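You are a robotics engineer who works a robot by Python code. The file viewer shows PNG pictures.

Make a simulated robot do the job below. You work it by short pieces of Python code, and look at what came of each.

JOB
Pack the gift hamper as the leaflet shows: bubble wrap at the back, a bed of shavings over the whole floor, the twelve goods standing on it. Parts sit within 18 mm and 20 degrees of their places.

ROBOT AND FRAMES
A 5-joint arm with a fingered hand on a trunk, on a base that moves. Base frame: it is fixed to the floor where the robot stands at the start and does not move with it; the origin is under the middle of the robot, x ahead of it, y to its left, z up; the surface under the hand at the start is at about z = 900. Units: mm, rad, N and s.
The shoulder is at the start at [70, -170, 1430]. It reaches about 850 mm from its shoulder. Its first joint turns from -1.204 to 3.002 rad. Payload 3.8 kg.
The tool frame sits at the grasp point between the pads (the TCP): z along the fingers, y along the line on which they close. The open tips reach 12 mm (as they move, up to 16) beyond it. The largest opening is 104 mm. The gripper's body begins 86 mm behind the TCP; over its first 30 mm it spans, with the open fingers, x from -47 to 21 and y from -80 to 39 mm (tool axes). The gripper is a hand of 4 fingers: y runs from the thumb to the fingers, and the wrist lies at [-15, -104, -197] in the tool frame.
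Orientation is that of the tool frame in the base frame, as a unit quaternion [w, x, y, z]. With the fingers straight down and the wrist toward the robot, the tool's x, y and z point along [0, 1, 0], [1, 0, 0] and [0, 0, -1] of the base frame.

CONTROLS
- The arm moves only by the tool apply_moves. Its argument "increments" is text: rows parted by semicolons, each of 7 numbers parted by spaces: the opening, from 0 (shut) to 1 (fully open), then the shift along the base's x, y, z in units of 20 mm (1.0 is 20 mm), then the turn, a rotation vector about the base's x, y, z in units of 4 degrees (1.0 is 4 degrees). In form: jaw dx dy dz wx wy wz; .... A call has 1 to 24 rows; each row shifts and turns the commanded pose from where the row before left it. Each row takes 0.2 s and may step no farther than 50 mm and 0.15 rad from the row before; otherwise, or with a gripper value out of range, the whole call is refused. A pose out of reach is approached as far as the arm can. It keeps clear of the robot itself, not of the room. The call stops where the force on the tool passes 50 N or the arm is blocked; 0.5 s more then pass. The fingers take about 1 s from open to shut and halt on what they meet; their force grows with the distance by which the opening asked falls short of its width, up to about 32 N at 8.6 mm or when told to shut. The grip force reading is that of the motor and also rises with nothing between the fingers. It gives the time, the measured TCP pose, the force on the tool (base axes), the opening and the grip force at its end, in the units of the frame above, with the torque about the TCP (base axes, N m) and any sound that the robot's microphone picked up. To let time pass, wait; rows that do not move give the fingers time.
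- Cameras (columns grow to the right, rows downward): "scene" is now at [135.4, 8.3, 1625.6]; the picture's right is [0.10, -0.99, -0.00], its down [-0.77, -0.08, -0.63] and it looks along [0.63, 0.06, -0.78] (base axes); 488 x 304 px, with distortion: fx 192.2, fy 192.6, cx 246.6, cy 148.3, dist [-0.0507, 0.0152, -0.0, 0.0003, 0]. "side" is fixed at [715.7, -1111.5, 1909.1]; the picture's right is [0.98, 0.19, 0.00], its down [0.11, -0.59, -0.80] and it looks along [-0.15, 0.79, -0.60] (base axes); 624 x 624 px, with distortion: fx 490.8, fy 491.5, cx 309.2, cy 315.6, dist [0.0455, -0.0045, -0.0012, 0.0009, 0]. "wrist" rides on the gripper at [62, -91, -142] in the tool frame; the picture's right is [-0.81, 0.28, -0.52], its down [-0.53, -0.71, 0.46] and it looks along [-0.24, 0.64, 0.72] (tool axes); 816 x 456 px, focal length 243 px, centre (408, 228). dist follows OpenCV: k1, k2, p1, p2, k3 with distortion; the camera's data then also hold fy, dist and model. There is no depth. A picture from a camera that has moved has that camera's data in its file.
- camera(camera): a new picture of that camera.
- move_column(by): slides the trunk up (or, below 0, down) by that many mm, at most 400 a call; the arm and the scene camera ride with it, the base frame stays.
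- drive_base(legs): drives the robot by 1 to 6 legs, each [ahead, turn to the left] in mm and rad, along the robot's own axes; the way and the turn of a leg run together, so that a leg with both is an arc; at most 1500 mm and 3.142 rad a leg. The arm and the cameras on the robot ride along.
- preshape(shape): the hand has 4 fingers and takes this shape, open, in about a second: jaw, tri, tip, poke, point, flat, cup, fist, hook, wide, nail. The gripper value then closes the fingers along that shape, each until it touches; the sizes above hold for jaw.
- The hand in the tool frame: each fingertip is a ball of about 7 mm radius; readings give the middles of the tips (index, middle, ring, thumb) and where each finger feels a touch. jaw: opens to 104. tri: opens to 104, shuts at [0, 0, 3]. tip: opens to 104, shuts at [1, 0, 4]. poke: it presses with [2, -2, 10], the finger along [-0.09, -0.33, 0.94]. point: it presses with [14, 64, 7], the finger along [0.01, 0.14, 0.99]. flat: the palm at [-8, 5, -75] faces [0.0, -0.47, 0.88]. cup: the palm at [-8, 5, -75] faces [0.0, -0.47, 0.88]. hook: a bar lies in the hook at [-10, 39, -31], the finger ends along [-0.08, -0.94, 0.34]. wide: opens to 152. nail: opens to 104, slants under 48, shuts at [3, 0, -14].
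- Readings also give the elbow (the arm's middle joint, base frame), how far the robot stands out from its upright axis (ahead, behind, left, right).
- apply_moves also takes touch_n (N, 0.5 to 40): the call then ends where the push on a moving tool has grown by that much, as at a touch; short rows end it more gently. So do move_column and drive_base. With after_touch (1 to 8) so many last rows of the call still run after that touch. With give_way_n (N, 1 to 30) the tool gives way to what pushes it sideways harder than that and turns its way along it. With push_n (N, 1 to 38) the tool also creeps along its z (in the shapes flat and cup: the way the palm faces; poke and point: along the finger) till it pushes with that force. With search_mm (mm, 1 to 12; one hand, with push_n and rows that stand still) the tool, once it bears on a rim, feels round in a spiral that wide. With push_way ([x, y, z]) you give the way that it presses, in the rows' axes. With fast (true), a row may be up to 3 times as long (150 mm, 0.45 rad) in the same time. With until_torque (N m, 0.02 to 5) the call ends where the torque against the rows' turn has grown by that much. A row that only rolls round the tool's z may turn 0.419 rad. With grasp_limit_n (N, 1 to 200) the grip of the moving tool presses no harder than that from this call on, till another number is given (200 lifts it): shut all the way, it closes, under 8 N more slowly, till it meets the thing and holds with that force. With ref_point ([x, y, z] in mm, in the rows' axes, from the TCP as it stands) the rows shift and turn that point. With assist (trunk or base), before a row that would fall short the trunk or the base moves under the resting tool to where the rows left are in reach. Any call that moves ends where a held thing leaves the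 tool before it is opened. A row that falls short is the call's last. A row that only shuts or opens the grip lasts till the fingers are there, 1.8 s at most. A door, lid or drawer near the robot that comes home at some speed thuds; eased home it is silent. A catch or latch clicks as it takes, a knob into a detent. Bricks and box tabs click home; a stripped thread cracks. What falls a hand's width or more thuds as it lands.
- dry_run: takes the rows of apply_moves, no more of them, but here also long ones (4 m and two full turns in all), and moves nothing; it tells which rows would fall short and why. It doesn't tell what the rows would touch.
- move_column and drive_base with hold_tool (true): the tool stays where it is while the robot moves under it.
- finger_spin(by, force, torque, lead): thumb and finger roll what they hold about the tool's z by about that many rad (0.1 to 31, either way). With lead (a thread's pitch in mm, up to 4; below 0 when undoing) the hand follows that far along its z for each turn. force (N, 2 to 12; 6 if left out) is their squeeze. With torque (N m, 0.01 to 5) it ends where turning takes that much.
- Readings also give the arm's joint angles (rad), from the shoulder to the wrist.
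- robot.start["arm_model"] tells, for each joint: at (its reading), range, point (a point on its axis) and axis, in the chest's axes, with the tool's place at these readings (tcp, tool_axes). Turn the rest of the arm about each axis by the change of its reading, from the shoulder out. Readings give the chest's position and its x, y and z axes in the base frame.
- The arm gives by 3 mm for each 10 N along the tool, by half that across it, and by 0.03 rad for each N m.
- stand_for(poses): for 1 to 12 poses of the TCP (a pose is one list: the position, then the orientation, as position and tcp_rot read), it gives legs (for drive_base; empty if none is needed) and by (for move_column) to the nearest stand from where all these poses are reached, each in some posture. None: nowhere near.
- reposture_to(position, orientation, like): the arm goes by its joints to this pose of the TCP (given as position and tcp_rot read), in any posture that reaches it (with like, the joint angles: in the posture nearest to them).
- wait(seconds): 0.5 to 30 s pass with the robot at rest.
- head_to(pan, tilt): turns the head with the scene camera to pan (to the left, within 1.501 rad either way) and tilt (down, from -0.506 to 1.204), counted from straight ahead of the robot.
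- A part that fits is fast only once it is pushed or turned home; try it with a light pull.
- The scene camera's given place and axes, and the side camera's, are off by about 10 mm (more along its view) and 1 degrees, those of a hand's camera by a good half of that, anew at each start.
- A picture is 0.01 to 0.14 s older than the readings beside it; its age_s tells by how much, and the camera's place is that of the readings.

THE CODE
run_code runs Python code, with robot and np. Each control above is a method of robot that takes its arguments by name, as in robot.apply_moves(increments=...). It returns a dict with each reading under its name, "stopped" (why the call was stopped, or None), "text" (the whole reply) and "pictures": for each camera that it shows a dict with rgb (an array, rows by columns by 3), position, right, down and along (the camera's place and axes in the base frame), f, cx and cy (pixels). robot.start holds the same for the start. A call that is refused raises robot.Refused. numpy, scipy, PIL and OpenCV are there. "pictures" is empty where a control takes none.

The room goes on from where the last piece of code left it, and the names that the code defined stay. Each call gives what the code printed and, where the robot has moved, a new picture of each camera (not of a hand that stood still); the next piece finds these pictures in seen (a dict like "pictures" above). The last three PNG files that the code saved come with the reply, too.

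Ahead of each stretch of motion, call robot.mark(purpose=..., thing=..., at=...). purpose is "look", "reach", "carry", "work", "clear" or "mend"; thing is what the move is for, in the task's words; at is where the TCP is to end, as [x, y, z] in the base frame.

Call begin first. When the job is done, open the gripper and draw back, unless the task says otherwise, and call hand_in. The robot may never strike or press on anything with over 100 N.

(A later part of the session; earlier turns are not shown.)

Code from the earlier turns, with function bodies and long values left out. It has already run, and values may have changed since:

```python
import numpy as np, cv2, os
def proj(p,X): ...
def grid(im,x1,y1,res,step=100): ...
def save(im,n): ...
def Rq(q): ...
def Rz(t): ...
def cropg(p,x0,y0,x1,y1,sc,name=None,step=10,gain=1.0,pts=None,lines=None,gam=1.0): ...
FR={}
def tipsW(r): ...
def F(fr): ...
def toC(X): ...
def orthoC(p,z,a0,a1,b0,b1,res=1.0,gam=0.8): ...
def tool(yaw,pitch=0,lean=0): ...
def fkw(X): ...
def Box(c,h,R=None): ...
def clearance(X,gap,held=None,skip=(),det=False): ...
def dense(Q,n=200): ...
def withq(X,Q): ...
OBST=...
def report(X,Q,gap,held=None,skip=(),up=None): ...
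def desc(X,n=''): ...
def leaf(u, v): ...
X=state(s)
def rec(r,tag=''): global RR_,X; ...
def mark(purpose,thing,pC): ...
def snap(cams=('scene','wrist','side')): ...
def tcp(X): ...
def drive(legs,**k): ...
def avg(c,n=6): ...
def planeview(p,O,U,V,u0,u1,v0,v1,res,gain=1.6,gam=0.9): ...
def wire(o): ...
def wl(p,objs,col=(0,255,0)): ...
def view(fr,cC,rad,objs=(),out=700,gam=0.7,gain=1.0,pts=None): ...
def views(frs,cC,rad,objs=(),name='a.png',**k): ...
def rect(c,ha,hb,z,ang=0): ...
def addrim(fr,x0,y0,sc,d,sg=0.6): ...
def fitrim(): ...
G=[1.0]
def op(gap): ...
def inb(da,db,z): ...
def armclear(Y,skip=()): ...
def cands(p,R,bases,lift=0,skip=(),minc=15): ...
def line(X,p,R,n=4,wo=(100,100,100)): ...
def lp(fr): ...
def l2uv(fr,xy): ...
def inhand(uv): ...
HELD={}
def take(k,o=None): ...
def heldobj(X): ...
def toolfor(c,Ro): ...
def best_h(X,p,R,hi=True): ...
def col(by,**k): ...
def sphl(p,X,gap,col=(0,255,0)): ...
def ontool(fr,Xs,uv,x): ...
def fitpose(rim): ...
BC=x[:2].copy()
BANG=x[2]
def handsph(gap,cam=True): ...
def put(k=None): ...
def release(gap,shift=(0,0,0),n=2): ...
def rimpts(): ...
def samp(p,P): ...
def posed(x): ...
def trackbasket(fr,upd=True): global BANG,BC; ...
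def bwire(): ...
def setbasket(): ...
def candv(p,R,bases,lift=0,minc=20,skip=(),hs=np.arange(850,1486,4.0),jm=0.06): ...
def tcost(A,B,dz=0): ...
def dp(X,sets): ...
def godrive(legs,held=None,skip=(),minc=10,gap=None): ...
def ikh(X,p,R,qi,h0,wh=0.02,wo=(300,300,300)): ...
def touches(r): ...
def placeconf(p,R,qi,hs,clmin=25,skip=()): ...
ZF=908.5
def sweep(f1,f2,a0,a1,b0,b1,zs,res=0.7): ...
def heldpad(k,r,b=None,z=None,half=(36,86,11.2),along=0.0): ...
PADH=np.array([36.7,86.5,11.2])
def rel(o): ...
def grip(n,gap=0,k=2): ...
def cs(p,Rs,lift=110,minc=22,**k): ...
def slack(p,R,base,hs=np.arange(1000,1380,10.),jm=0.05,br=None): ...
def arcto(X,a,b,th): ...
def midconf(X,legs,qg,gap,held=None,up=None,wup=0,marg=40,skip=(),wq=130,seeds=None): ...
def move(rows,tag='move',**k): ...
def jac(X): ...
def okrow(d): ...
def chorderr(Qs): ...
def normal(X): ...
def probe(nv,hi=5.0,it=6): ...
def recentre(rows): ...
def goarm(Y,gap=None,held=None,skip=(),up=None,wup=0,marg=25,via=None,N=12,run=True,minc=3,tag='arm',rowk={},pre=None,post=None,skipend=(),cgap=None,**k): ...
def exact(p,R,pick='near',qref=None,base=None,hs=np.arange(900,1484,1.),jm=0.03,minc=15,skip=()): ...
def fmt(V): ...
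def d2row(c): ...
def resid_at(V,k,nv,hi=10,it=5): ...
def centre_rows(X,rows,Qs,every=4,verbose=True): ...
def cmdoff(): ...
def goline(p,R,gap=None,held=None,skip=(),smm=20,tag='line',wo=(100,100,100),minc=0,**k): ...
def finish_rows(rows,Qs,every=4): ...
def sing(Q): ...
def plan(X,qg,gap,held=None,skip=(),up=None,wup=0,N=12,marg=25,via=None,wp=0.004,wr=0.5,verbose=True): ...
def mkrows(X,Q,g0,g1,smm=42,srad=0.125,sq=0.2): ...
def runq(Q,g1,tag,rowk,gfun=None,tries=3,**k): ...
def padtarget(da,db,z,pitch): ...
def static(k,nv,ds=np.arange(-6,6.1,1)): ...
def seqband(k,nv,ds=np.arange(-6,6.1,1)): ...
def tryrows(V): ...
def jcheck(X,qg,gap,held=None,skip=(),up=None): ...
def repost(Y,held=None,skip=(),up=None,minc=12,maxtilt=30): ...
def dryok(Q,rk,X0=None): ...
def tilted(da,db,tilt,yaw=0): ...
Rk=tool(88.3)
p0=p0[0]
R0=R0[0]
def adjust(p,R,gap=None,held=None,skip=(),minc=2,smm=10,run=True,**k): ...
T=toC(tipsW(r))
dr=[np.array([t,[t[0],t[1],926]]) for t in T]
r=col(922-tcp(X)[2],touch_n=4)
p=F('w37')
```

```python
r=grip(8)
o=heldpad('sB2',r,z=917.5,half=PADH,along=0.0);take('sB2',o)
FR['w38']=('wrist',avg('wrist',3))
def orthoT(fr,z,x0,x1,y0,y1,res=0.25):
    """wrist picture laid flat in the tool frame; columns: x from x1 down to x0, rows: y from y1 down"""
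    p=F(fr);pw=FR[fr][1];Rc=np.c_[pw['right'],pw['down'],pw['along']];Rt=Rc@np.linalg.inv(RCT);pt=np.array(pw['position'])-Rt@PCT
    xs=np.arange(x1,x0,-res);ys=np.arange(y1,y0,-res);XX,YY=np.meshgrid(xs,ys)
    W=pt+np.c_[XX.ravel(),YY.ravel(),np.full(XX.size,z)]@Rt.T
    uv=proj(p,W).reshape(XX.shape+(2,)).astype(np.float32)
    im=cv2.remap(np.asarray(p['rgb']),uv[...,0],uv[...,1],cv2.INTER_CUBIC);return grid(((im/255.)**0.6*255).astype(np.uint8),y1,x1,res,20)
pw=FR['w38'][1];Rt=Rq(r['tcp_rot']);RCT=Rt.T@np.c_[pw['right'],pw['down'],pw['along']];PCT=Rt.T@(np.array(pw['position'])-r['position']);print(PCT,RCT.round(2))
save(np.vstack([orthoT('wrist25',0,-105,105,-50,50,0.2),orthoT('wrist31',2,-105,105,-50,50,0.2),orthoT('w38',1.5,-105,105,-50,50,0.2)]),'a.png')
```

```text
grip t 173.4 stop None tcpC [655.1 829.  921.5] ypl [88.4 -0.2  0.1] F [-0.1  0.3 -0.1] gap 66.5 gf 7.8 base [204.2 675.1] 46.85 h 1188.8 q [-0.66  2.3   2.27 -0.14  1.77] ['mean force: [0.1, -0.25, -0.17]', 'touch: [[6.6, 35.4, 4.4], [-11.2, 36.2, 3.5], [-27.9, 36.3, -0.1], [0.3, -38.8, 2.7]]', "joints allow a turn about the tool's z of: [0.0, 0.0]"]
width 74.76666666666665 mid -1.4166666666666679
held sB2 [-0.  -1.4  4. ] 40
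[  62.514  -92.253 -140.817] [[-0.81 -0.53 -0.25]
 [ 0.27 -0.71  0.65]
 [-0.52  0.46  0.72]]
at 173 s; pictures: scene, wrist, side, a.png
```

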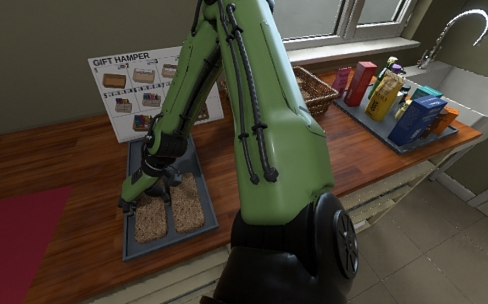

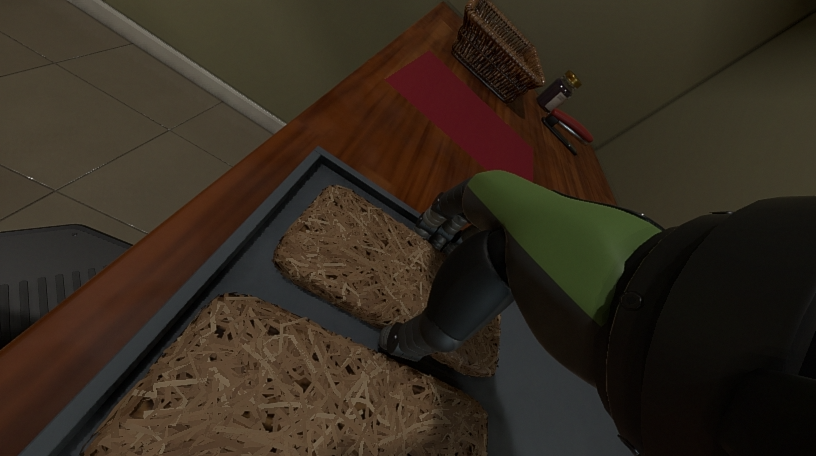

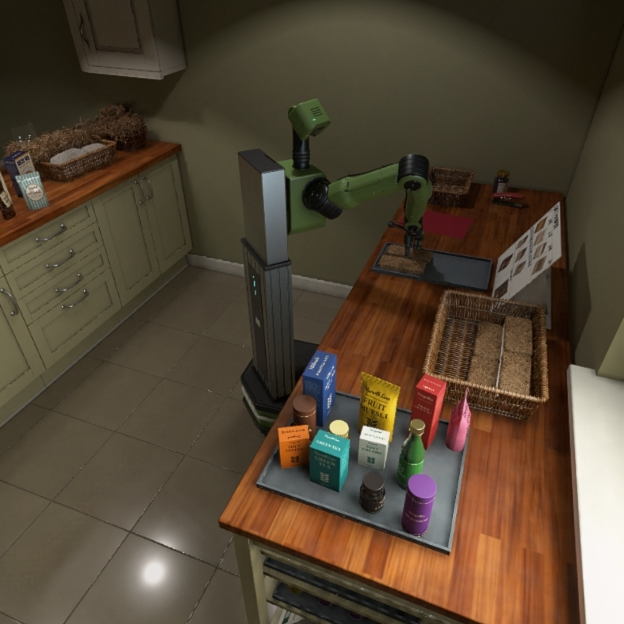

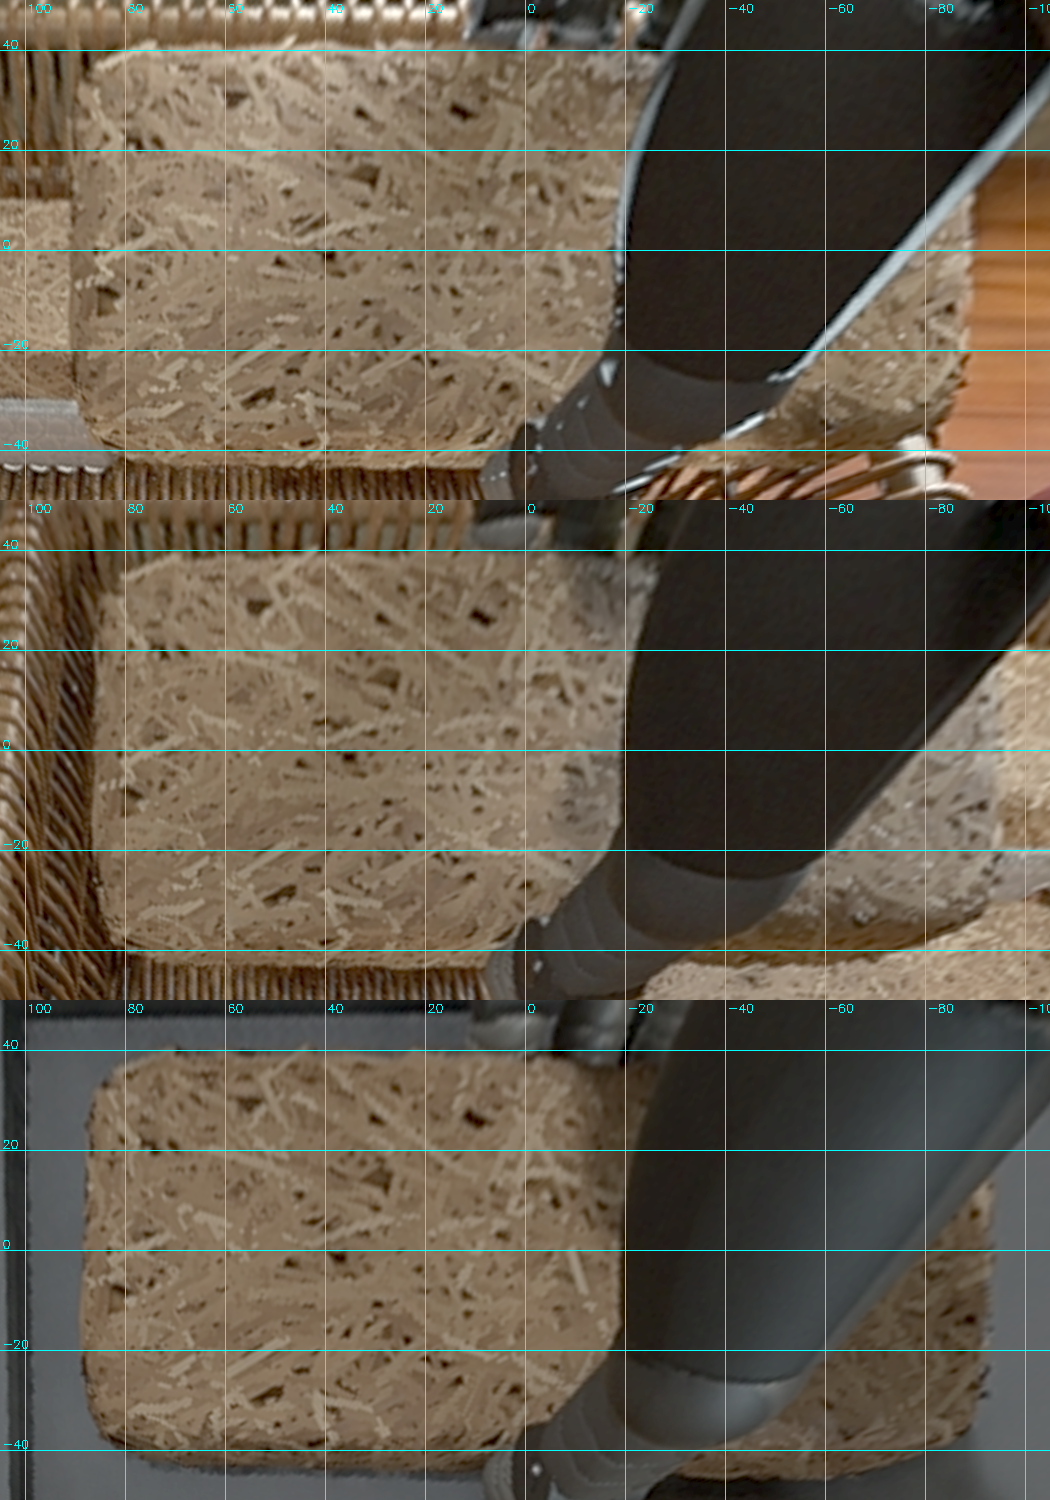

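```python
PADH=(36.7,87.5,11.2)
HELD['c'][0]=1.0;HELD['S'][:,0]+=1.0
pp,Rp=padtarget(-71.5,-92,944,0)
Yp=exact(pp,Rp,base=np.r_[X[:2],np.radians(36.5)],minc=5);desc(Yp,'place')
print(clearance(Yp[None],67,HELD['S'],(),True)[:6]);print(clearance(Yp[None],77,None,(),True)[:6]);print(rel(heldobj(Yp)))
mark('carry','shavings',pp)
r=col(Yp[3]+108-X[3])
r=godrive([[0,np.radians(36.5)-X[2]]],held=HELD['S'])
Yp=exact(pp,Rp,minc=5);desc(Yp,'place');Yh=Yp.copy();Yh[3]=X[3]
jcheck(X,Yp[4:],67,HELD['S'],(),HELD['up'])
Q=goarm(Yh,held=HELD['S'],up=HELD['up'],wup=1.0,marg=40,run=False);print(Q.round(2))
```

```text
place base [204. 675.] 36.5 h 1204.0 q [-1.06  1.67  0.38  0.83  2.2 ] tcp [915.2 170.7 944.1] ypl [ 0.7 -0.   0. ] elbow [ 598.  336. 1195.]
[('pMR', (2, 0, 'hand5')), ('basket#N', (9, 0, 'hand15')), ('basket#R', (12, 0, 'held')), ('basket#n', (17, 0, 'hand18')), ('pML', (17, 0, 'held'))]
[('pMR', (2, 0, 'hand5')), ('basket#N', (4, 0, 'hand15')), ('basket#n', (15, 0, 'hand18')), ('counter', (34, 0, 'hand5')), ('bw1', (50, 0, 'hand6'))]
(array([-73. , -92. , 940.1]), array([-0. , -0.2,  0. ]))
col t 175.4 stop None tcpC [ 655.6  827.9 1044.5] ypl [88.4 -0.1 -0. ] F [-0.1  0.1  0.2] gap 66.5 gf 7.9 base [205.5 673.7] 46.85 h 1311.2 q [-0.66  2.3   2.27 -0.14  1.77] ['touch: [[5.8, 36.4, 4.5], [-11.2, 36.6, 3.7], [-26.4, 35.4, 0.1], [0.0, -37.7, 3.4]]']
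 drive [[0.0, -0.18]] a max 206.0 [('sA2', (101, 4, 'held')), ('counter', (130, 0, 'held')), ('basket#l', (228, 12, 'held'))]
drive t 176.7 stop None tcpC [ 676.1  745.6 1044.3] ypl [77.8 -0.1  0.1] F [ 0.3  1.3 -0.7] gap 67.1 gf 8.6 base [205.  675.1] 36.43 h 1310.2 q [-0.66  2.3   2.27 -0.14  1.77] ['touch: [[5.8, 36.1, 3.9], [-11.0, 35.9, 4.8], [-27.0, 36.0, 0.2], [0.3, -37.6, 3.2]]']
place base [205. 675.] 36.4 h 1207.0 q [-1.06  1.67  0.39  0.82  2.2 ] tcp [915.2 170.7 944.1] ypl [ 0.7 -0.   0. ] elbow [ 598.  335. 1198.]
 joint line: len 729.0 dev 161.0 sink 40.0 tilt 4.4 [('basket#l', (-18, 28, 'held')), ('basket#L', (-15, 26, 'held')), ('pBL', (24, 31, 'held')), ('leaflet', (30, 25, 'held'))]
 path len 736.0 straight 623.0 z 1040.0 1064.0 tilt 2.3 [('leaflet', (37, 36, 'held')), ('basket#l', (39, 34, 'held')), ('basket#n', (41, 59, 'hand15')), ('basket#r', (42, 59, 'held')), ('basket#N', (45, 59, 'hand15'))]
[[-0.66  2.3   2.27 -0.14  1.77]
 [-0.69  2.26  2.07  0.02  1.76]
 [-0.72  2.22  1.88  0.18  1.75]
 [-0.74  2.18  1.68  0.32  1.75]
 [-0.77  2.14  1.5   0.46  1.76]
 [-0.79  2.09  1.32  0.57  1.78]
 [-0.82  2.04  1.15  0.67  1.81]
 [-0.85  1.98  0.99  0.74  1.85]
 [-0.89  1.92  0.85  0.79  1.9 ]
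 [-0.93  1.86  0.72  0.81  1.96]
 [-0.98  1.8   0.6   0.83  2.04]
 [-1.02  1.74  0.49  0.83  2.12]
 [-1.06  1.67  0.39  0.82  2.2 ]]
at 177 s; pictures: scene, wrist, side
```

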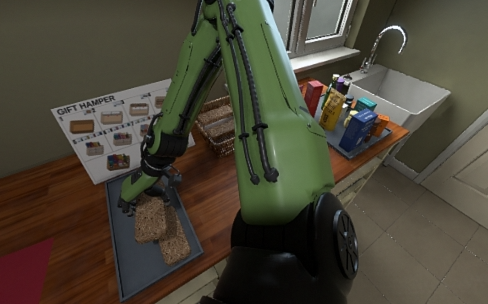

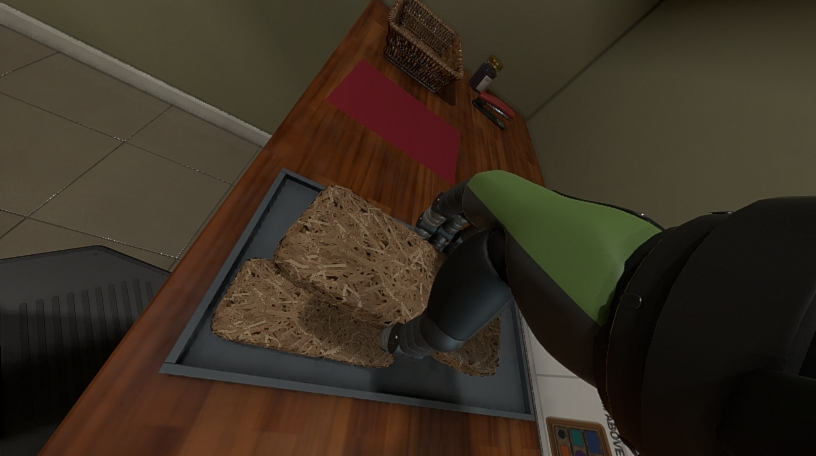

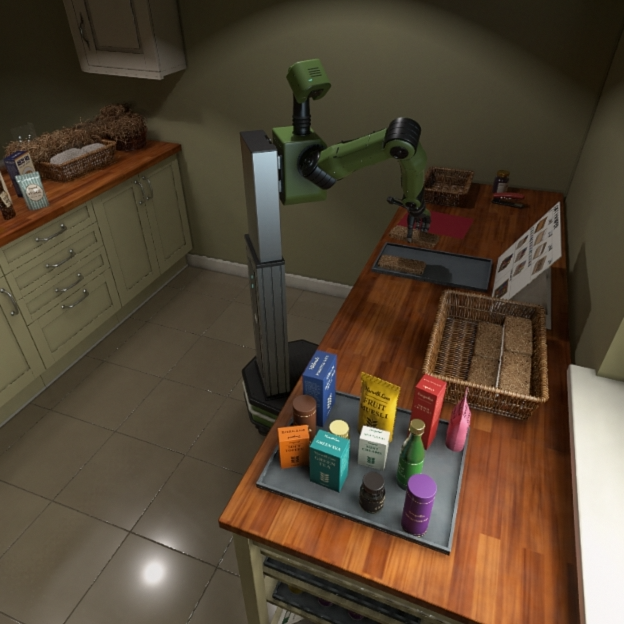

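```python
def swing(Y,k,gap=None,held=None,up=None,wup=1.0,marg=40,skip=(),first='rows',minc=15,rowk={}):
    """planned path split at knot k: one part by rows, the other by a joint move"""
    Yh=Y.copy();Yh[3]=X[3];Q=goarm(Yh,gap=gap,held=held,up=up,wup=wup,marg=marg,skip=skip,run=False)
    g=RR_['finger_gap'] if gap is None else max(gap,RR_['finger_gap']);Ym=withq(X,Q[k])[0];g1=G[0] if gap is None else op(gap)
    c,dev,sink,tilt=jcheck(Ym,Yh[4:],g,held,skip,up) if first=='rows' else jcheck(X,Q[k],g,held,skip,up)
    if c<minc or dev>185 or sink>42 or clearance(withq(X,dense(Q,60)),g,held,skip)[0].min()<minc: raise Exception('not run')
    if first=='rows':
        r=runq(Q[:k+1],g1,'swing',rowk);return repost(Yh,held=held,up=up,skip=skip)
    r=repost(Ym,held=held,up=up,skip=skip);return runq(np.vstack([X[4:],Q[k+1:]]),g1,'swing',rowk)
pp,Rp=padtarget(-73.5,-92,944,0);Rp=Rz(np.radians(-1))@Rp
Yp=exact(pp,Rp,minc=5);desc(Yp,'place')
r=swing(Yp,7,held=HELD['S'],up=HELD['up'])
FR['w39']=('wrist',avg('wrist',3));FR['s39']=('side',avg('side',4));trackbasket('s39')
o=heldobj(X);print(rel(o));o2=dict(o);o2['c']=np.r_[o['c'][:2],ZF+11.2]
p=F('w39');save(cropg(p,100,80,620,456,3,gam=0.6,lines=wl(p,[o])+wl(p,[o2],(255,0,255))+wl(p,[OBST['pMR'],rect(BC,120,183,ZF,BANG)],(0,255,255))),'b.png')
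```

```text
place base [205. 675.] 36.4 h 1220.0 q [-1.06  1.66  0.43  0.77  2.21] tcp [913.2 170.6 944.1] ypl [-0.3 -0.   0. ] elbow [ 596.  333. 1209.]
 path len 738.0 straight 622.0 z 1034.0 1065.0 tilt 2.3 [('basket#n', (30, 59, 'hand15')), ('basket#r', (33, 59, 'held')), ('basket#N', (34, 59, 'hand15')), ('basket#R', (36, 59, 'held')), ('leaflet', (37, 37, 'held'))]
 joint line: len 350.0 dev 31.0 sink 2.0 tilt 2.7 [('basket#l', (25, 19, 'held')), ('basket#n', (30, 49, 'hand15')), ('basket#L', (31, 19, 'held')), ('basket#r', (33, 49, 'held'))]
 cmdoff [-1.3 -1.2  0.1] corr [-0.   0.4  0.3] [-2. -1. -1.] [(0, -0.8, 2.5), (3, 0.2, 2.5), (7, 0.8, 2.5), (11, -0.4, 2.5)]
swing t 179.5 stop None tcpC [ 952.8  508.2 1063.5] ypl [51.5  1.3  1.6] F [-0.1  0.4 -0.8] gap 66.7 gf 8.5 base [204.1 673.3] 36.48 h 1309.7 q [-0.84  2.01  1.06  0.71  1.82] ['touch: [[5.9, 36.8, 4.3], [-11.3, 36.2, 3.9], [-26.6, 35.8, 0.1], [0.6, -38.1, 3.6]]', "joints allow a turn about the tool's z of: [0.0, 0.0]"]
 joint line: len 350.0 dev 31.0 sink 3.0 tilt 2.7 [('basket#l', (25, 19, 'held')), ('basket#n', (29, 49, 'hand15')), ('basket#L', (30, 19, 'held')), ('basket#r', (32, 49, 'held'))]
repost t 181.2 stop None tcpC [ 912.   170.2 1033.6] ypl [-0.3  0.2  0.4] F [ 0.5 -0.1 -0.2] gap 66.6 gf 7.8 base [203.8 673. ] 36.48 h 1310.4 q [-1.06  1.66  0.44  0.77  2.2 ] ['touch: [[5.5, 37.3, 4.0], [-10.9, 36.9, 3.9], [-26.5, 35.6, -0.2], [-0.2, -37.7, 2.8]]']
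   off by [-0.7  0.7 -0.1] [ 0. -0.  0.  0. -0.]
basket s39 [985.3 264.4] 0.82 cost 28.5
(array([ -76. ,  -92.1, 1029.6]), array([ 0.3, -0.3, -0.9]))
at 181 s; pictures: scene, wrist, side, b.png
```

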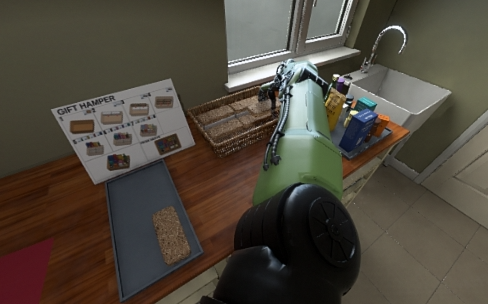

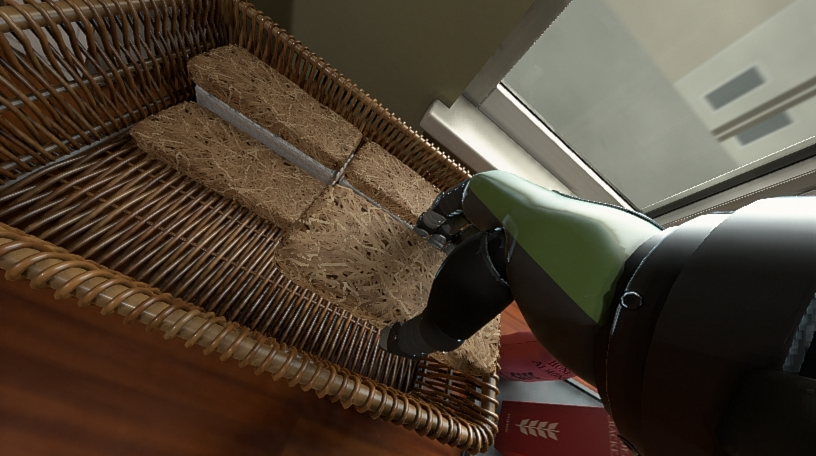

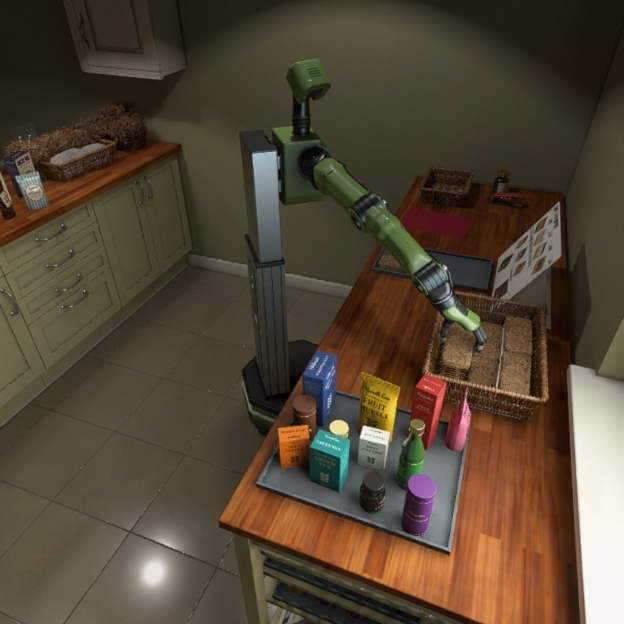

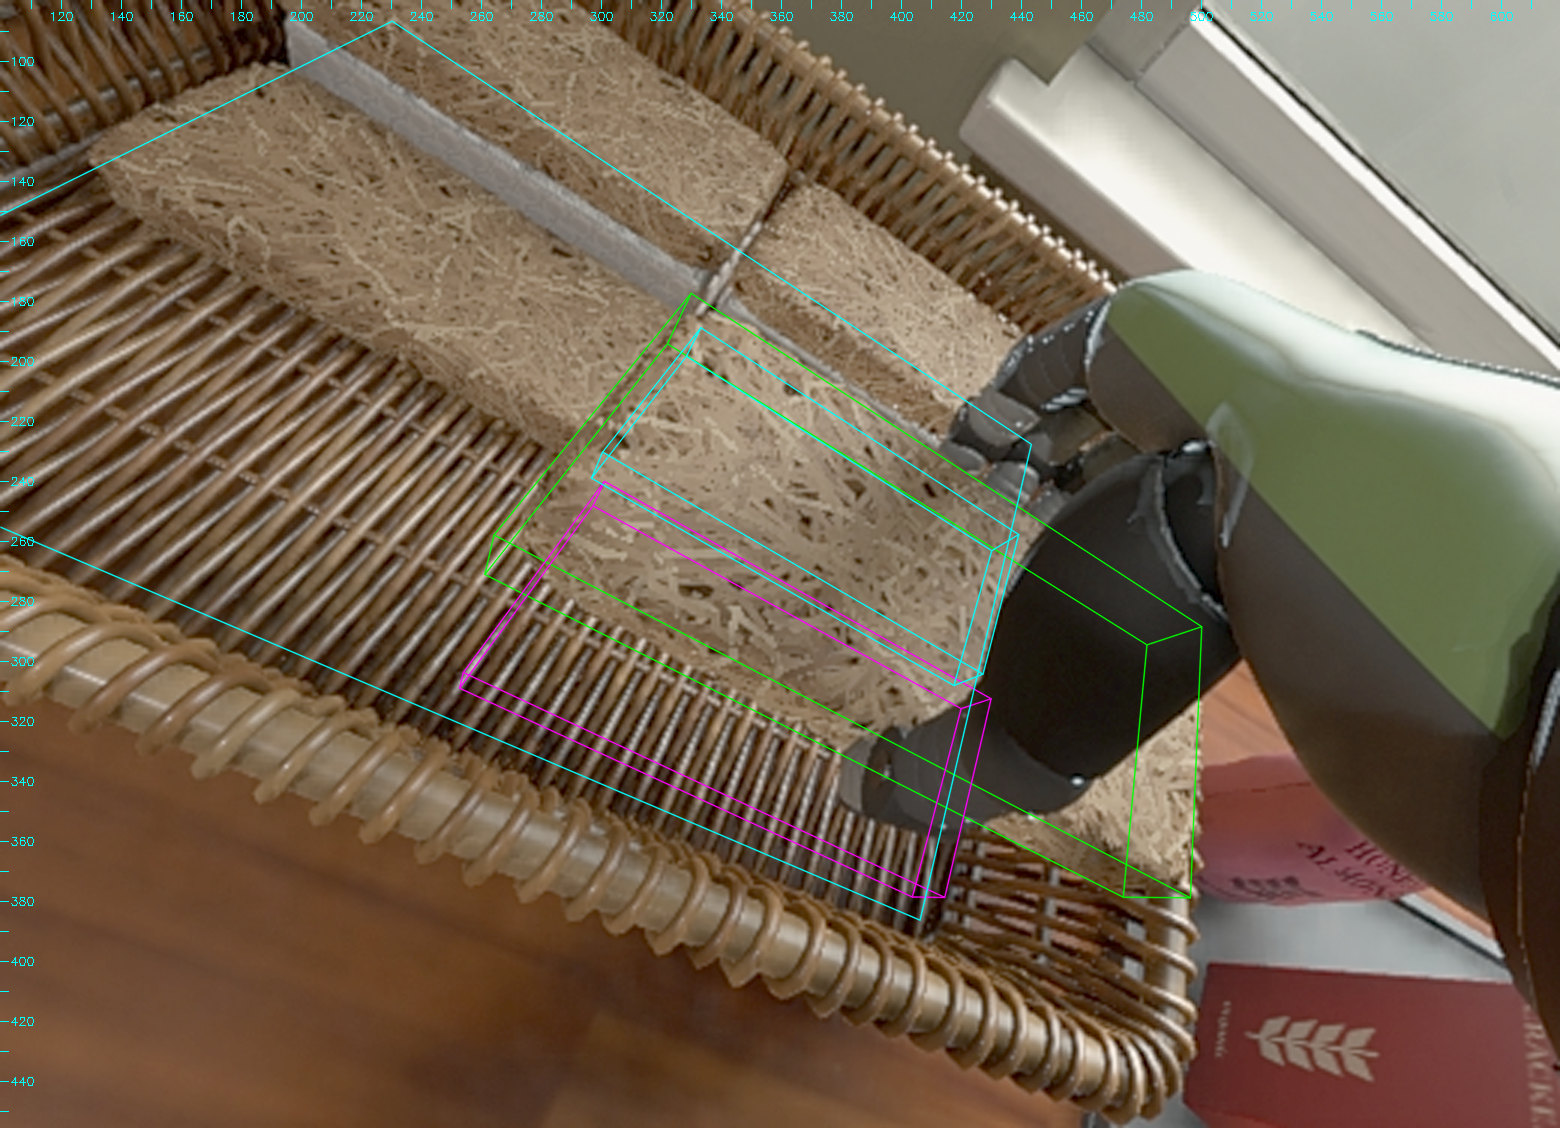

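```python
r=col(944.5-tcp(X)[2])
print(rel(heldobj(X)),touches(r))
if not r['stopped'] and np.linalg.norm(r['force'])<3:
    mark('clear','shavings',tcp(X))
    r=release(77)
o=heldobj(X);o2=Box(np.r_[o['c'][:2],ZF+11.2],PADH,Rz(BANG-np.radians(1)))
FR['w40']=('wrist',avg('wrist',3));FR['s40']=('side',avg('side',4));trackbasket('s40',upd=False)
p=F('w40');save(cropg(p,150,100,560,456,3,gam=0.6,lines=wl(p,[o2])+wl(p,[OBST['pMR'],rect(BC,120,183,ZF,BANG)],(0,255,255))),'b.png')
a=view('s40',inb(-30,0,930),170,[]);b=view('s40',inb(-30,0,930),170,[o2]);save(np.hstack([a,b]),'a.png')
```

```text
col t 182.8 stop None tcpC [913.1 170.8 946. ] ypl [-0.   0.1  0.2] F [ 0.3  0.2 -0.7] gap 66.6 gf 8.3 base [203.8 673.6] 36.47 h 1222.4 q [-1.06  1.66  0.44  0.77  2.2 ] ['touch: [[6.0, 37.4, 4.0], [-10.9, 35.5, 2.9], [-26.3, 35.7, -0.2], [-0.1, -37.5, 2.3]]']
(array([-74.9, -91.5, 942. ]), array([ 0. , -0.4, -0.9])) [[6.0, 37.4, 4.0], [-10.9, 35.5, 2.9], [-26.3, 35.7, -0.2], [-0.1, -37.5, 2.3]]
open t 184.0 stop None tcpC [913.7 169.8 944.1] ypl [-0.1  0.2  0. ] F [ 0.4 -0.2 -0.1] gap 74.2 gf 0.2 base [204.9 673. ] 36.47 h 1222.0 q [-1.06  1.66  0.44  0.76  2.2 ] ['mean force: [0.11, 0.12, -0.1]', "joints allow a turn about the tool's z of: [0.0, 0.0]"]
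basket s40 [985.4 264.5] 0.77 cost 29.7
s40 crop 416 297 6
s40 crop 416 297 6
at 184 s; pictures: scene, wrist, side, b.png, a.png
```

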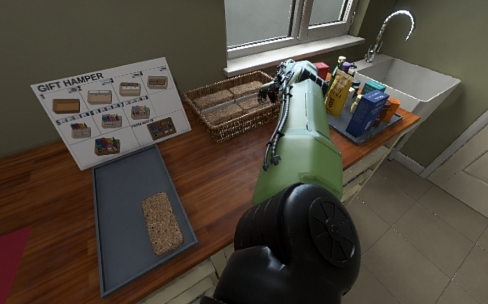

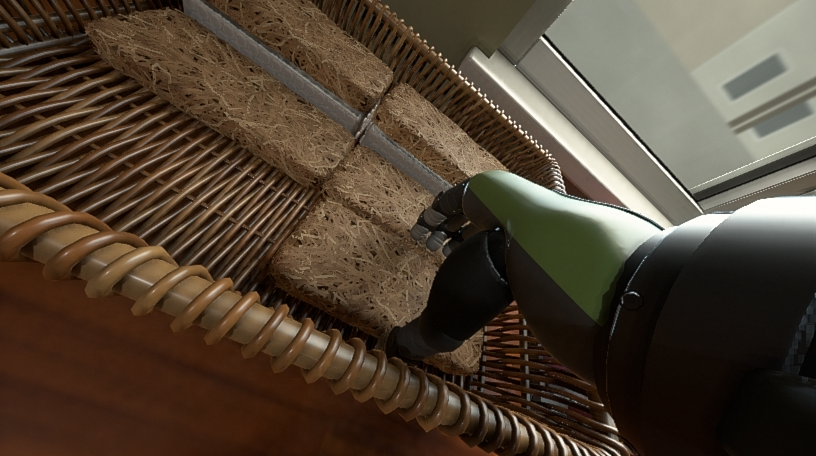

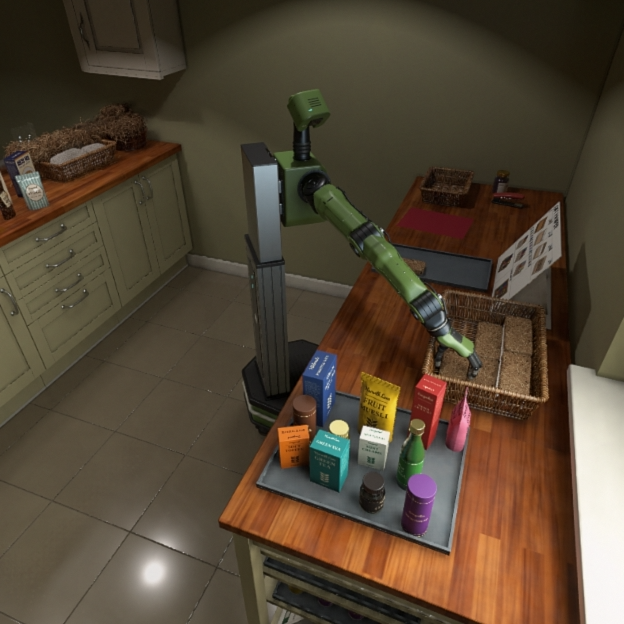

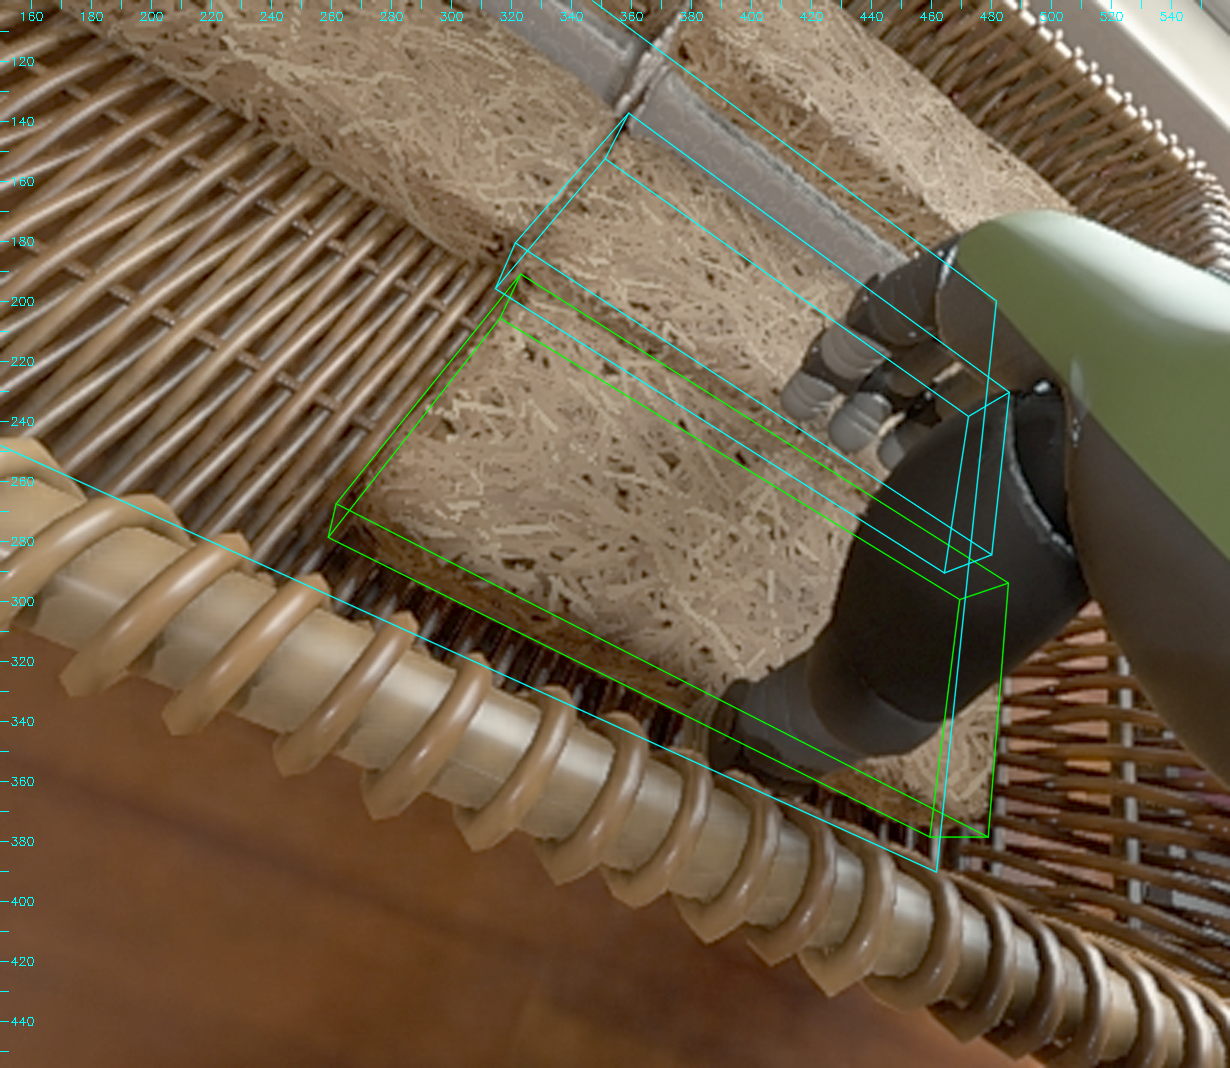

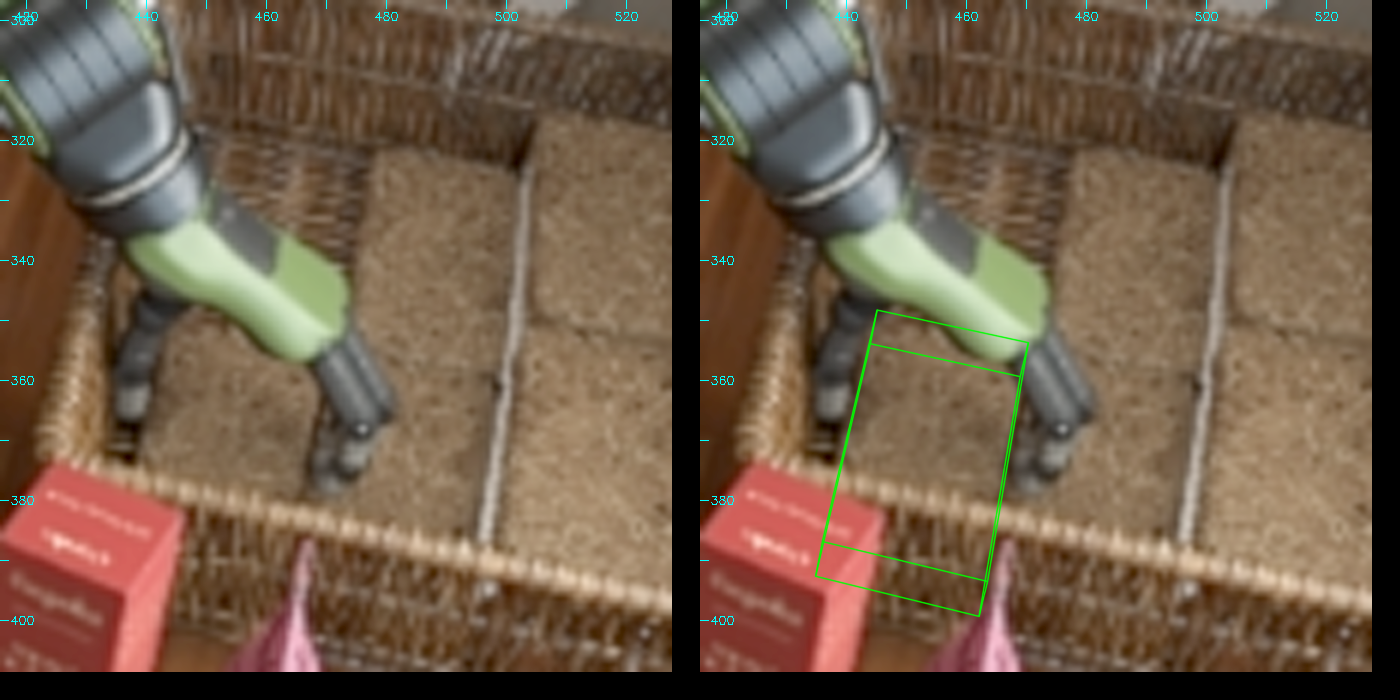

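```python
OBST['pFR']=o2;HELD.clear()
OBST['sA2']['c'][:2]=[644.5,735.5]
pk=np.array([644.5,736.0,921.5]);Rk=tool(88.5)
mark('clear','shavings',tcp(X)+[0,0,115])
r=col(115)
s=snap(('wrist',))
Yk=exact(pk,Rk);desc(Yk,'pick');jcheck(X,Yk[4:],88)
mark('reach','shavings',pk)
r=swing(Yk,5,gap=90,first='repost')
FR['w41']=('wrist',avg('wrist',3));p=F('w41')
save(grid(orthoC(p,926,540,760,660,830,0.3),760,830,0.3,20),'a.png')
```

```text
col t 185.9 stop None tcpC [ 913.9  170.2 1058. ] ypl [0.1 0.1 0.2] F [-1.  -0.5 -0.6] gap 74.2 gf 0.1 base [205.1 673.3] 36.47 h 1333.3 q [-1.06  1.66  0.43  0.77  2.2 ] []
frames ['wrist34']
pick base [205. 673.] 36.5 h 1201.0 q [-0.69  2.25  2.31 -0.08  1.57] tcp [644.5 735.8 921.5] ypl [88.5 -0.   0. ] elbow [ 646.  460. 1346.]
 joint line: len 731.0 dev 160.0 sink 45.0 tilt None [('basket#l', (-8, 22, 'hand15')), ('basket#L', (-3, 18, 'hand5')), ('basket#n', (30, 23, 'hand15')), ('basket#N', (35, 22, 'hand15'))]
 path len 726.0 straight 627.0 z 1045.0 1058.0 tilt None [('basket#l', (39, 17, 'hand5')), ('basket#L', (45, 17, 'hand5')), ('basket#n', (45, 0, 'hand15')), ('basket#N', (50, 0, 'hand15')), ('leaflet', (66, 19, 'hand11'))]
 joint line: len 336.0 dev 30.0 sink 16.0 tilt None [('basket#l', (32, 40, 'hand5')), ('basket#L', (37, 40, 'hand5')), ('basket#n', (44, 4, 'hand15')), ('basket#N', (48, 4, 'hand15'))]
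 joint line: len 336.0 dev 30.0 sink 16.0 tilt None [('basket#l', (32, 41, 'hand5')), ('basket#L', (37, 41, 'hand5')), ('basket#n', (48, 1, 'hand15')), ('basket#N', (52, 2, 'hand15'))]
repost t 187.8 stop None tcpC [ 926.2  499.5 1058.5] ypl [41.3  2.5 11.4] F [ 0.8  0.6 -0.1] gap 74.0 gf 0.1 base [204.4 673.5] 36.47 h 1336.7 q [-0.81  1.89  1.13  0.66  1.96] []
   off by [-1.3  0.9  0.4] [-0.   -0.    0.01 -0.01 -0.  ]
 cmdoff [-0.4 -0.9  0.8] corr [-0.1  1.6 -0.8] [ 0. -1. -1.] [(0, -0.3, 2.4), (3, -0.2, 2.5), (7, -0.6, 2.5), (11, -0.2, 2.5)]
swing t 189.7 stop None tcpC [ 798.5  677.6 1047.8] ypl [68.   3.   7.1] F [-0.9  1.  -0.3] gap 83.9 gf 0.1 base [203.  674.9] 36.47 h 1334.7 q [-0.74  2.07  1.76  0.31  1.75] ["out of reach, approached as far as the arm can: row 7 (row 7: the arm can't take that pose from this posture; short by 10.0 mm and 0.017 rad)", "joints allow a turn about the tool's z of: [0.0, 0.0]"]
 cmdoff [ 1.2 -4.6  2.9] corr [-2.5  3.5 -1.4] [-1. -2. -2.] [(0, 1.6, 2.5), (3, 1.2, 2.5), (7, -0.4, 2.5)]
swing t 191.8 stop None tcpC [ 640.4  735.2 1056.7] ypl [88.6 -0.4  0.1] F [-0.7 -0.1  0. ] gap 88.4 gf 0.1 base [204.3 673.3] 36.47 h 1337.4 q [-0.69  2.25  2.32 -0.09  1.57] ["joints allow a turn about the tool's z of: [0.349, 0.0]"]
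at 192 s; pictures: scene, wrist, side, a.png
```

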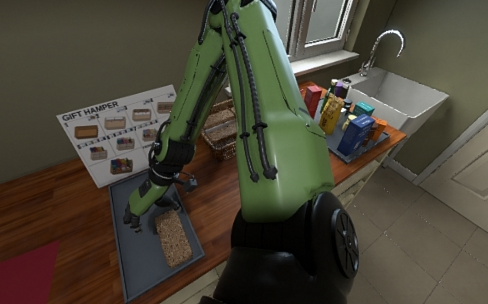

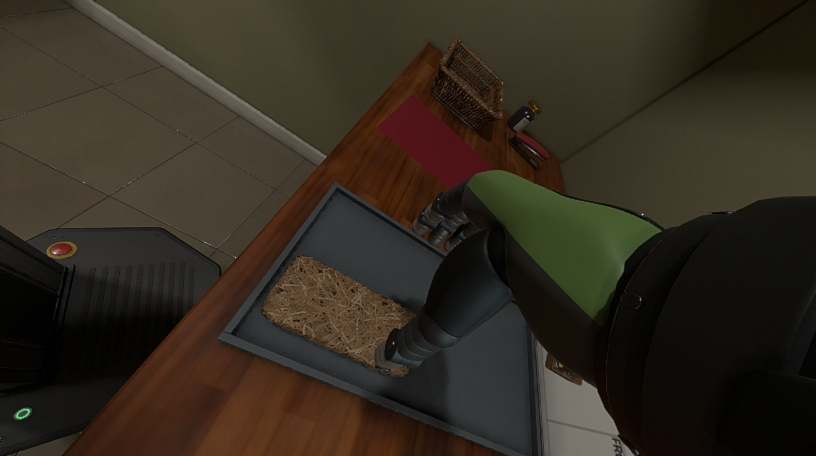

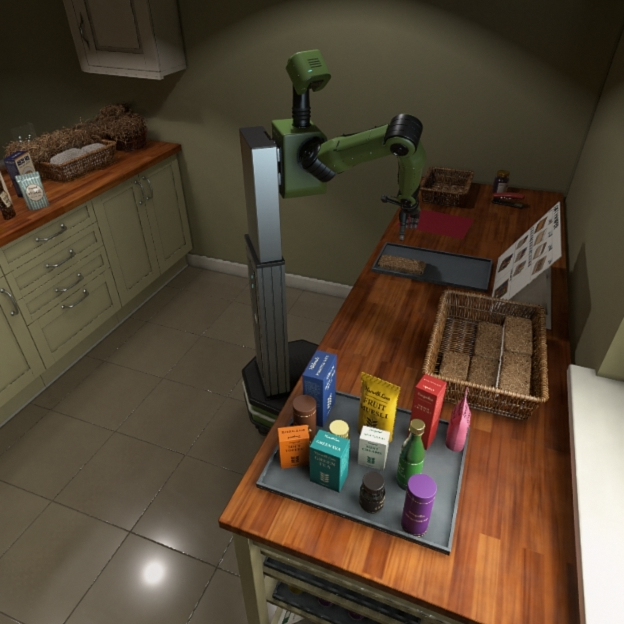

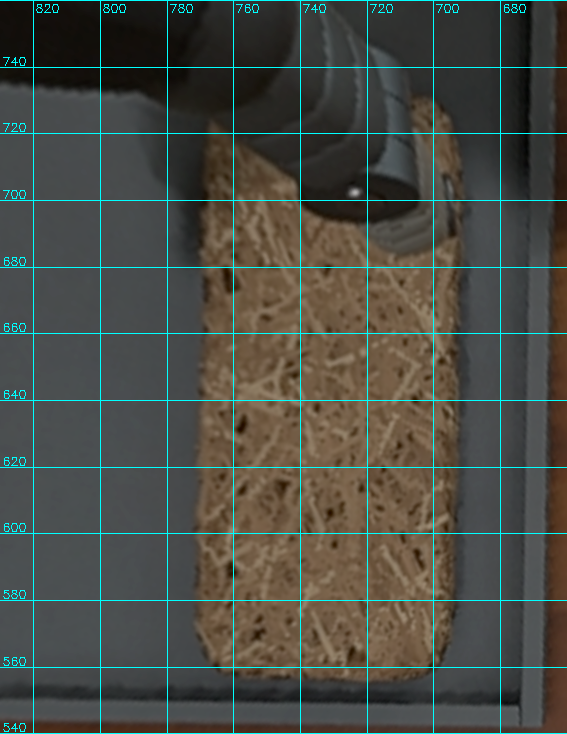

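```python
r=col(922-tcp(X)[2])
print(toC(tipsW(r)).round(1),touches(r))
if not r['stopped'] and np.linalg.norm(r['force'])<2.5:
    r=grip(8)
    o=heldpad('sA2',r,z=917.5,half=PADH,along=-3.0);take('sA2',o)
FR['w42']=('wrist',avg('wrist',3))
save(np.vstack([orthoT('w38',1.5,-105,105,-50,50,0.2),orthoT('w42',1.5,-105,105,-50,50,0.2)]),'a.png')
```

```text
col t 193.9 stop None tcpC [641.6 735.9 923.7] ypl [88.7 -0.9  0. ] F [0.2 0.6 7. ] gap 88.8 gf 0.2 base [204.1 672.7] 36.48 h 1201.9 q [-0.69  2.27  2.31 -0.09  1.59] ['touch: [-, -, -, [3.2, -62.5, 9.2]]']
[[637.4 788.2 918.9]
 [652.9 786.4 919.6]
 [669.3 787.3 923.4]
 [641.5 680.7 922.4]] [None, None, None, [3.2, -62.5, 9.2]]
at 194 s; pictures: scene, wrist, side, a.png
```

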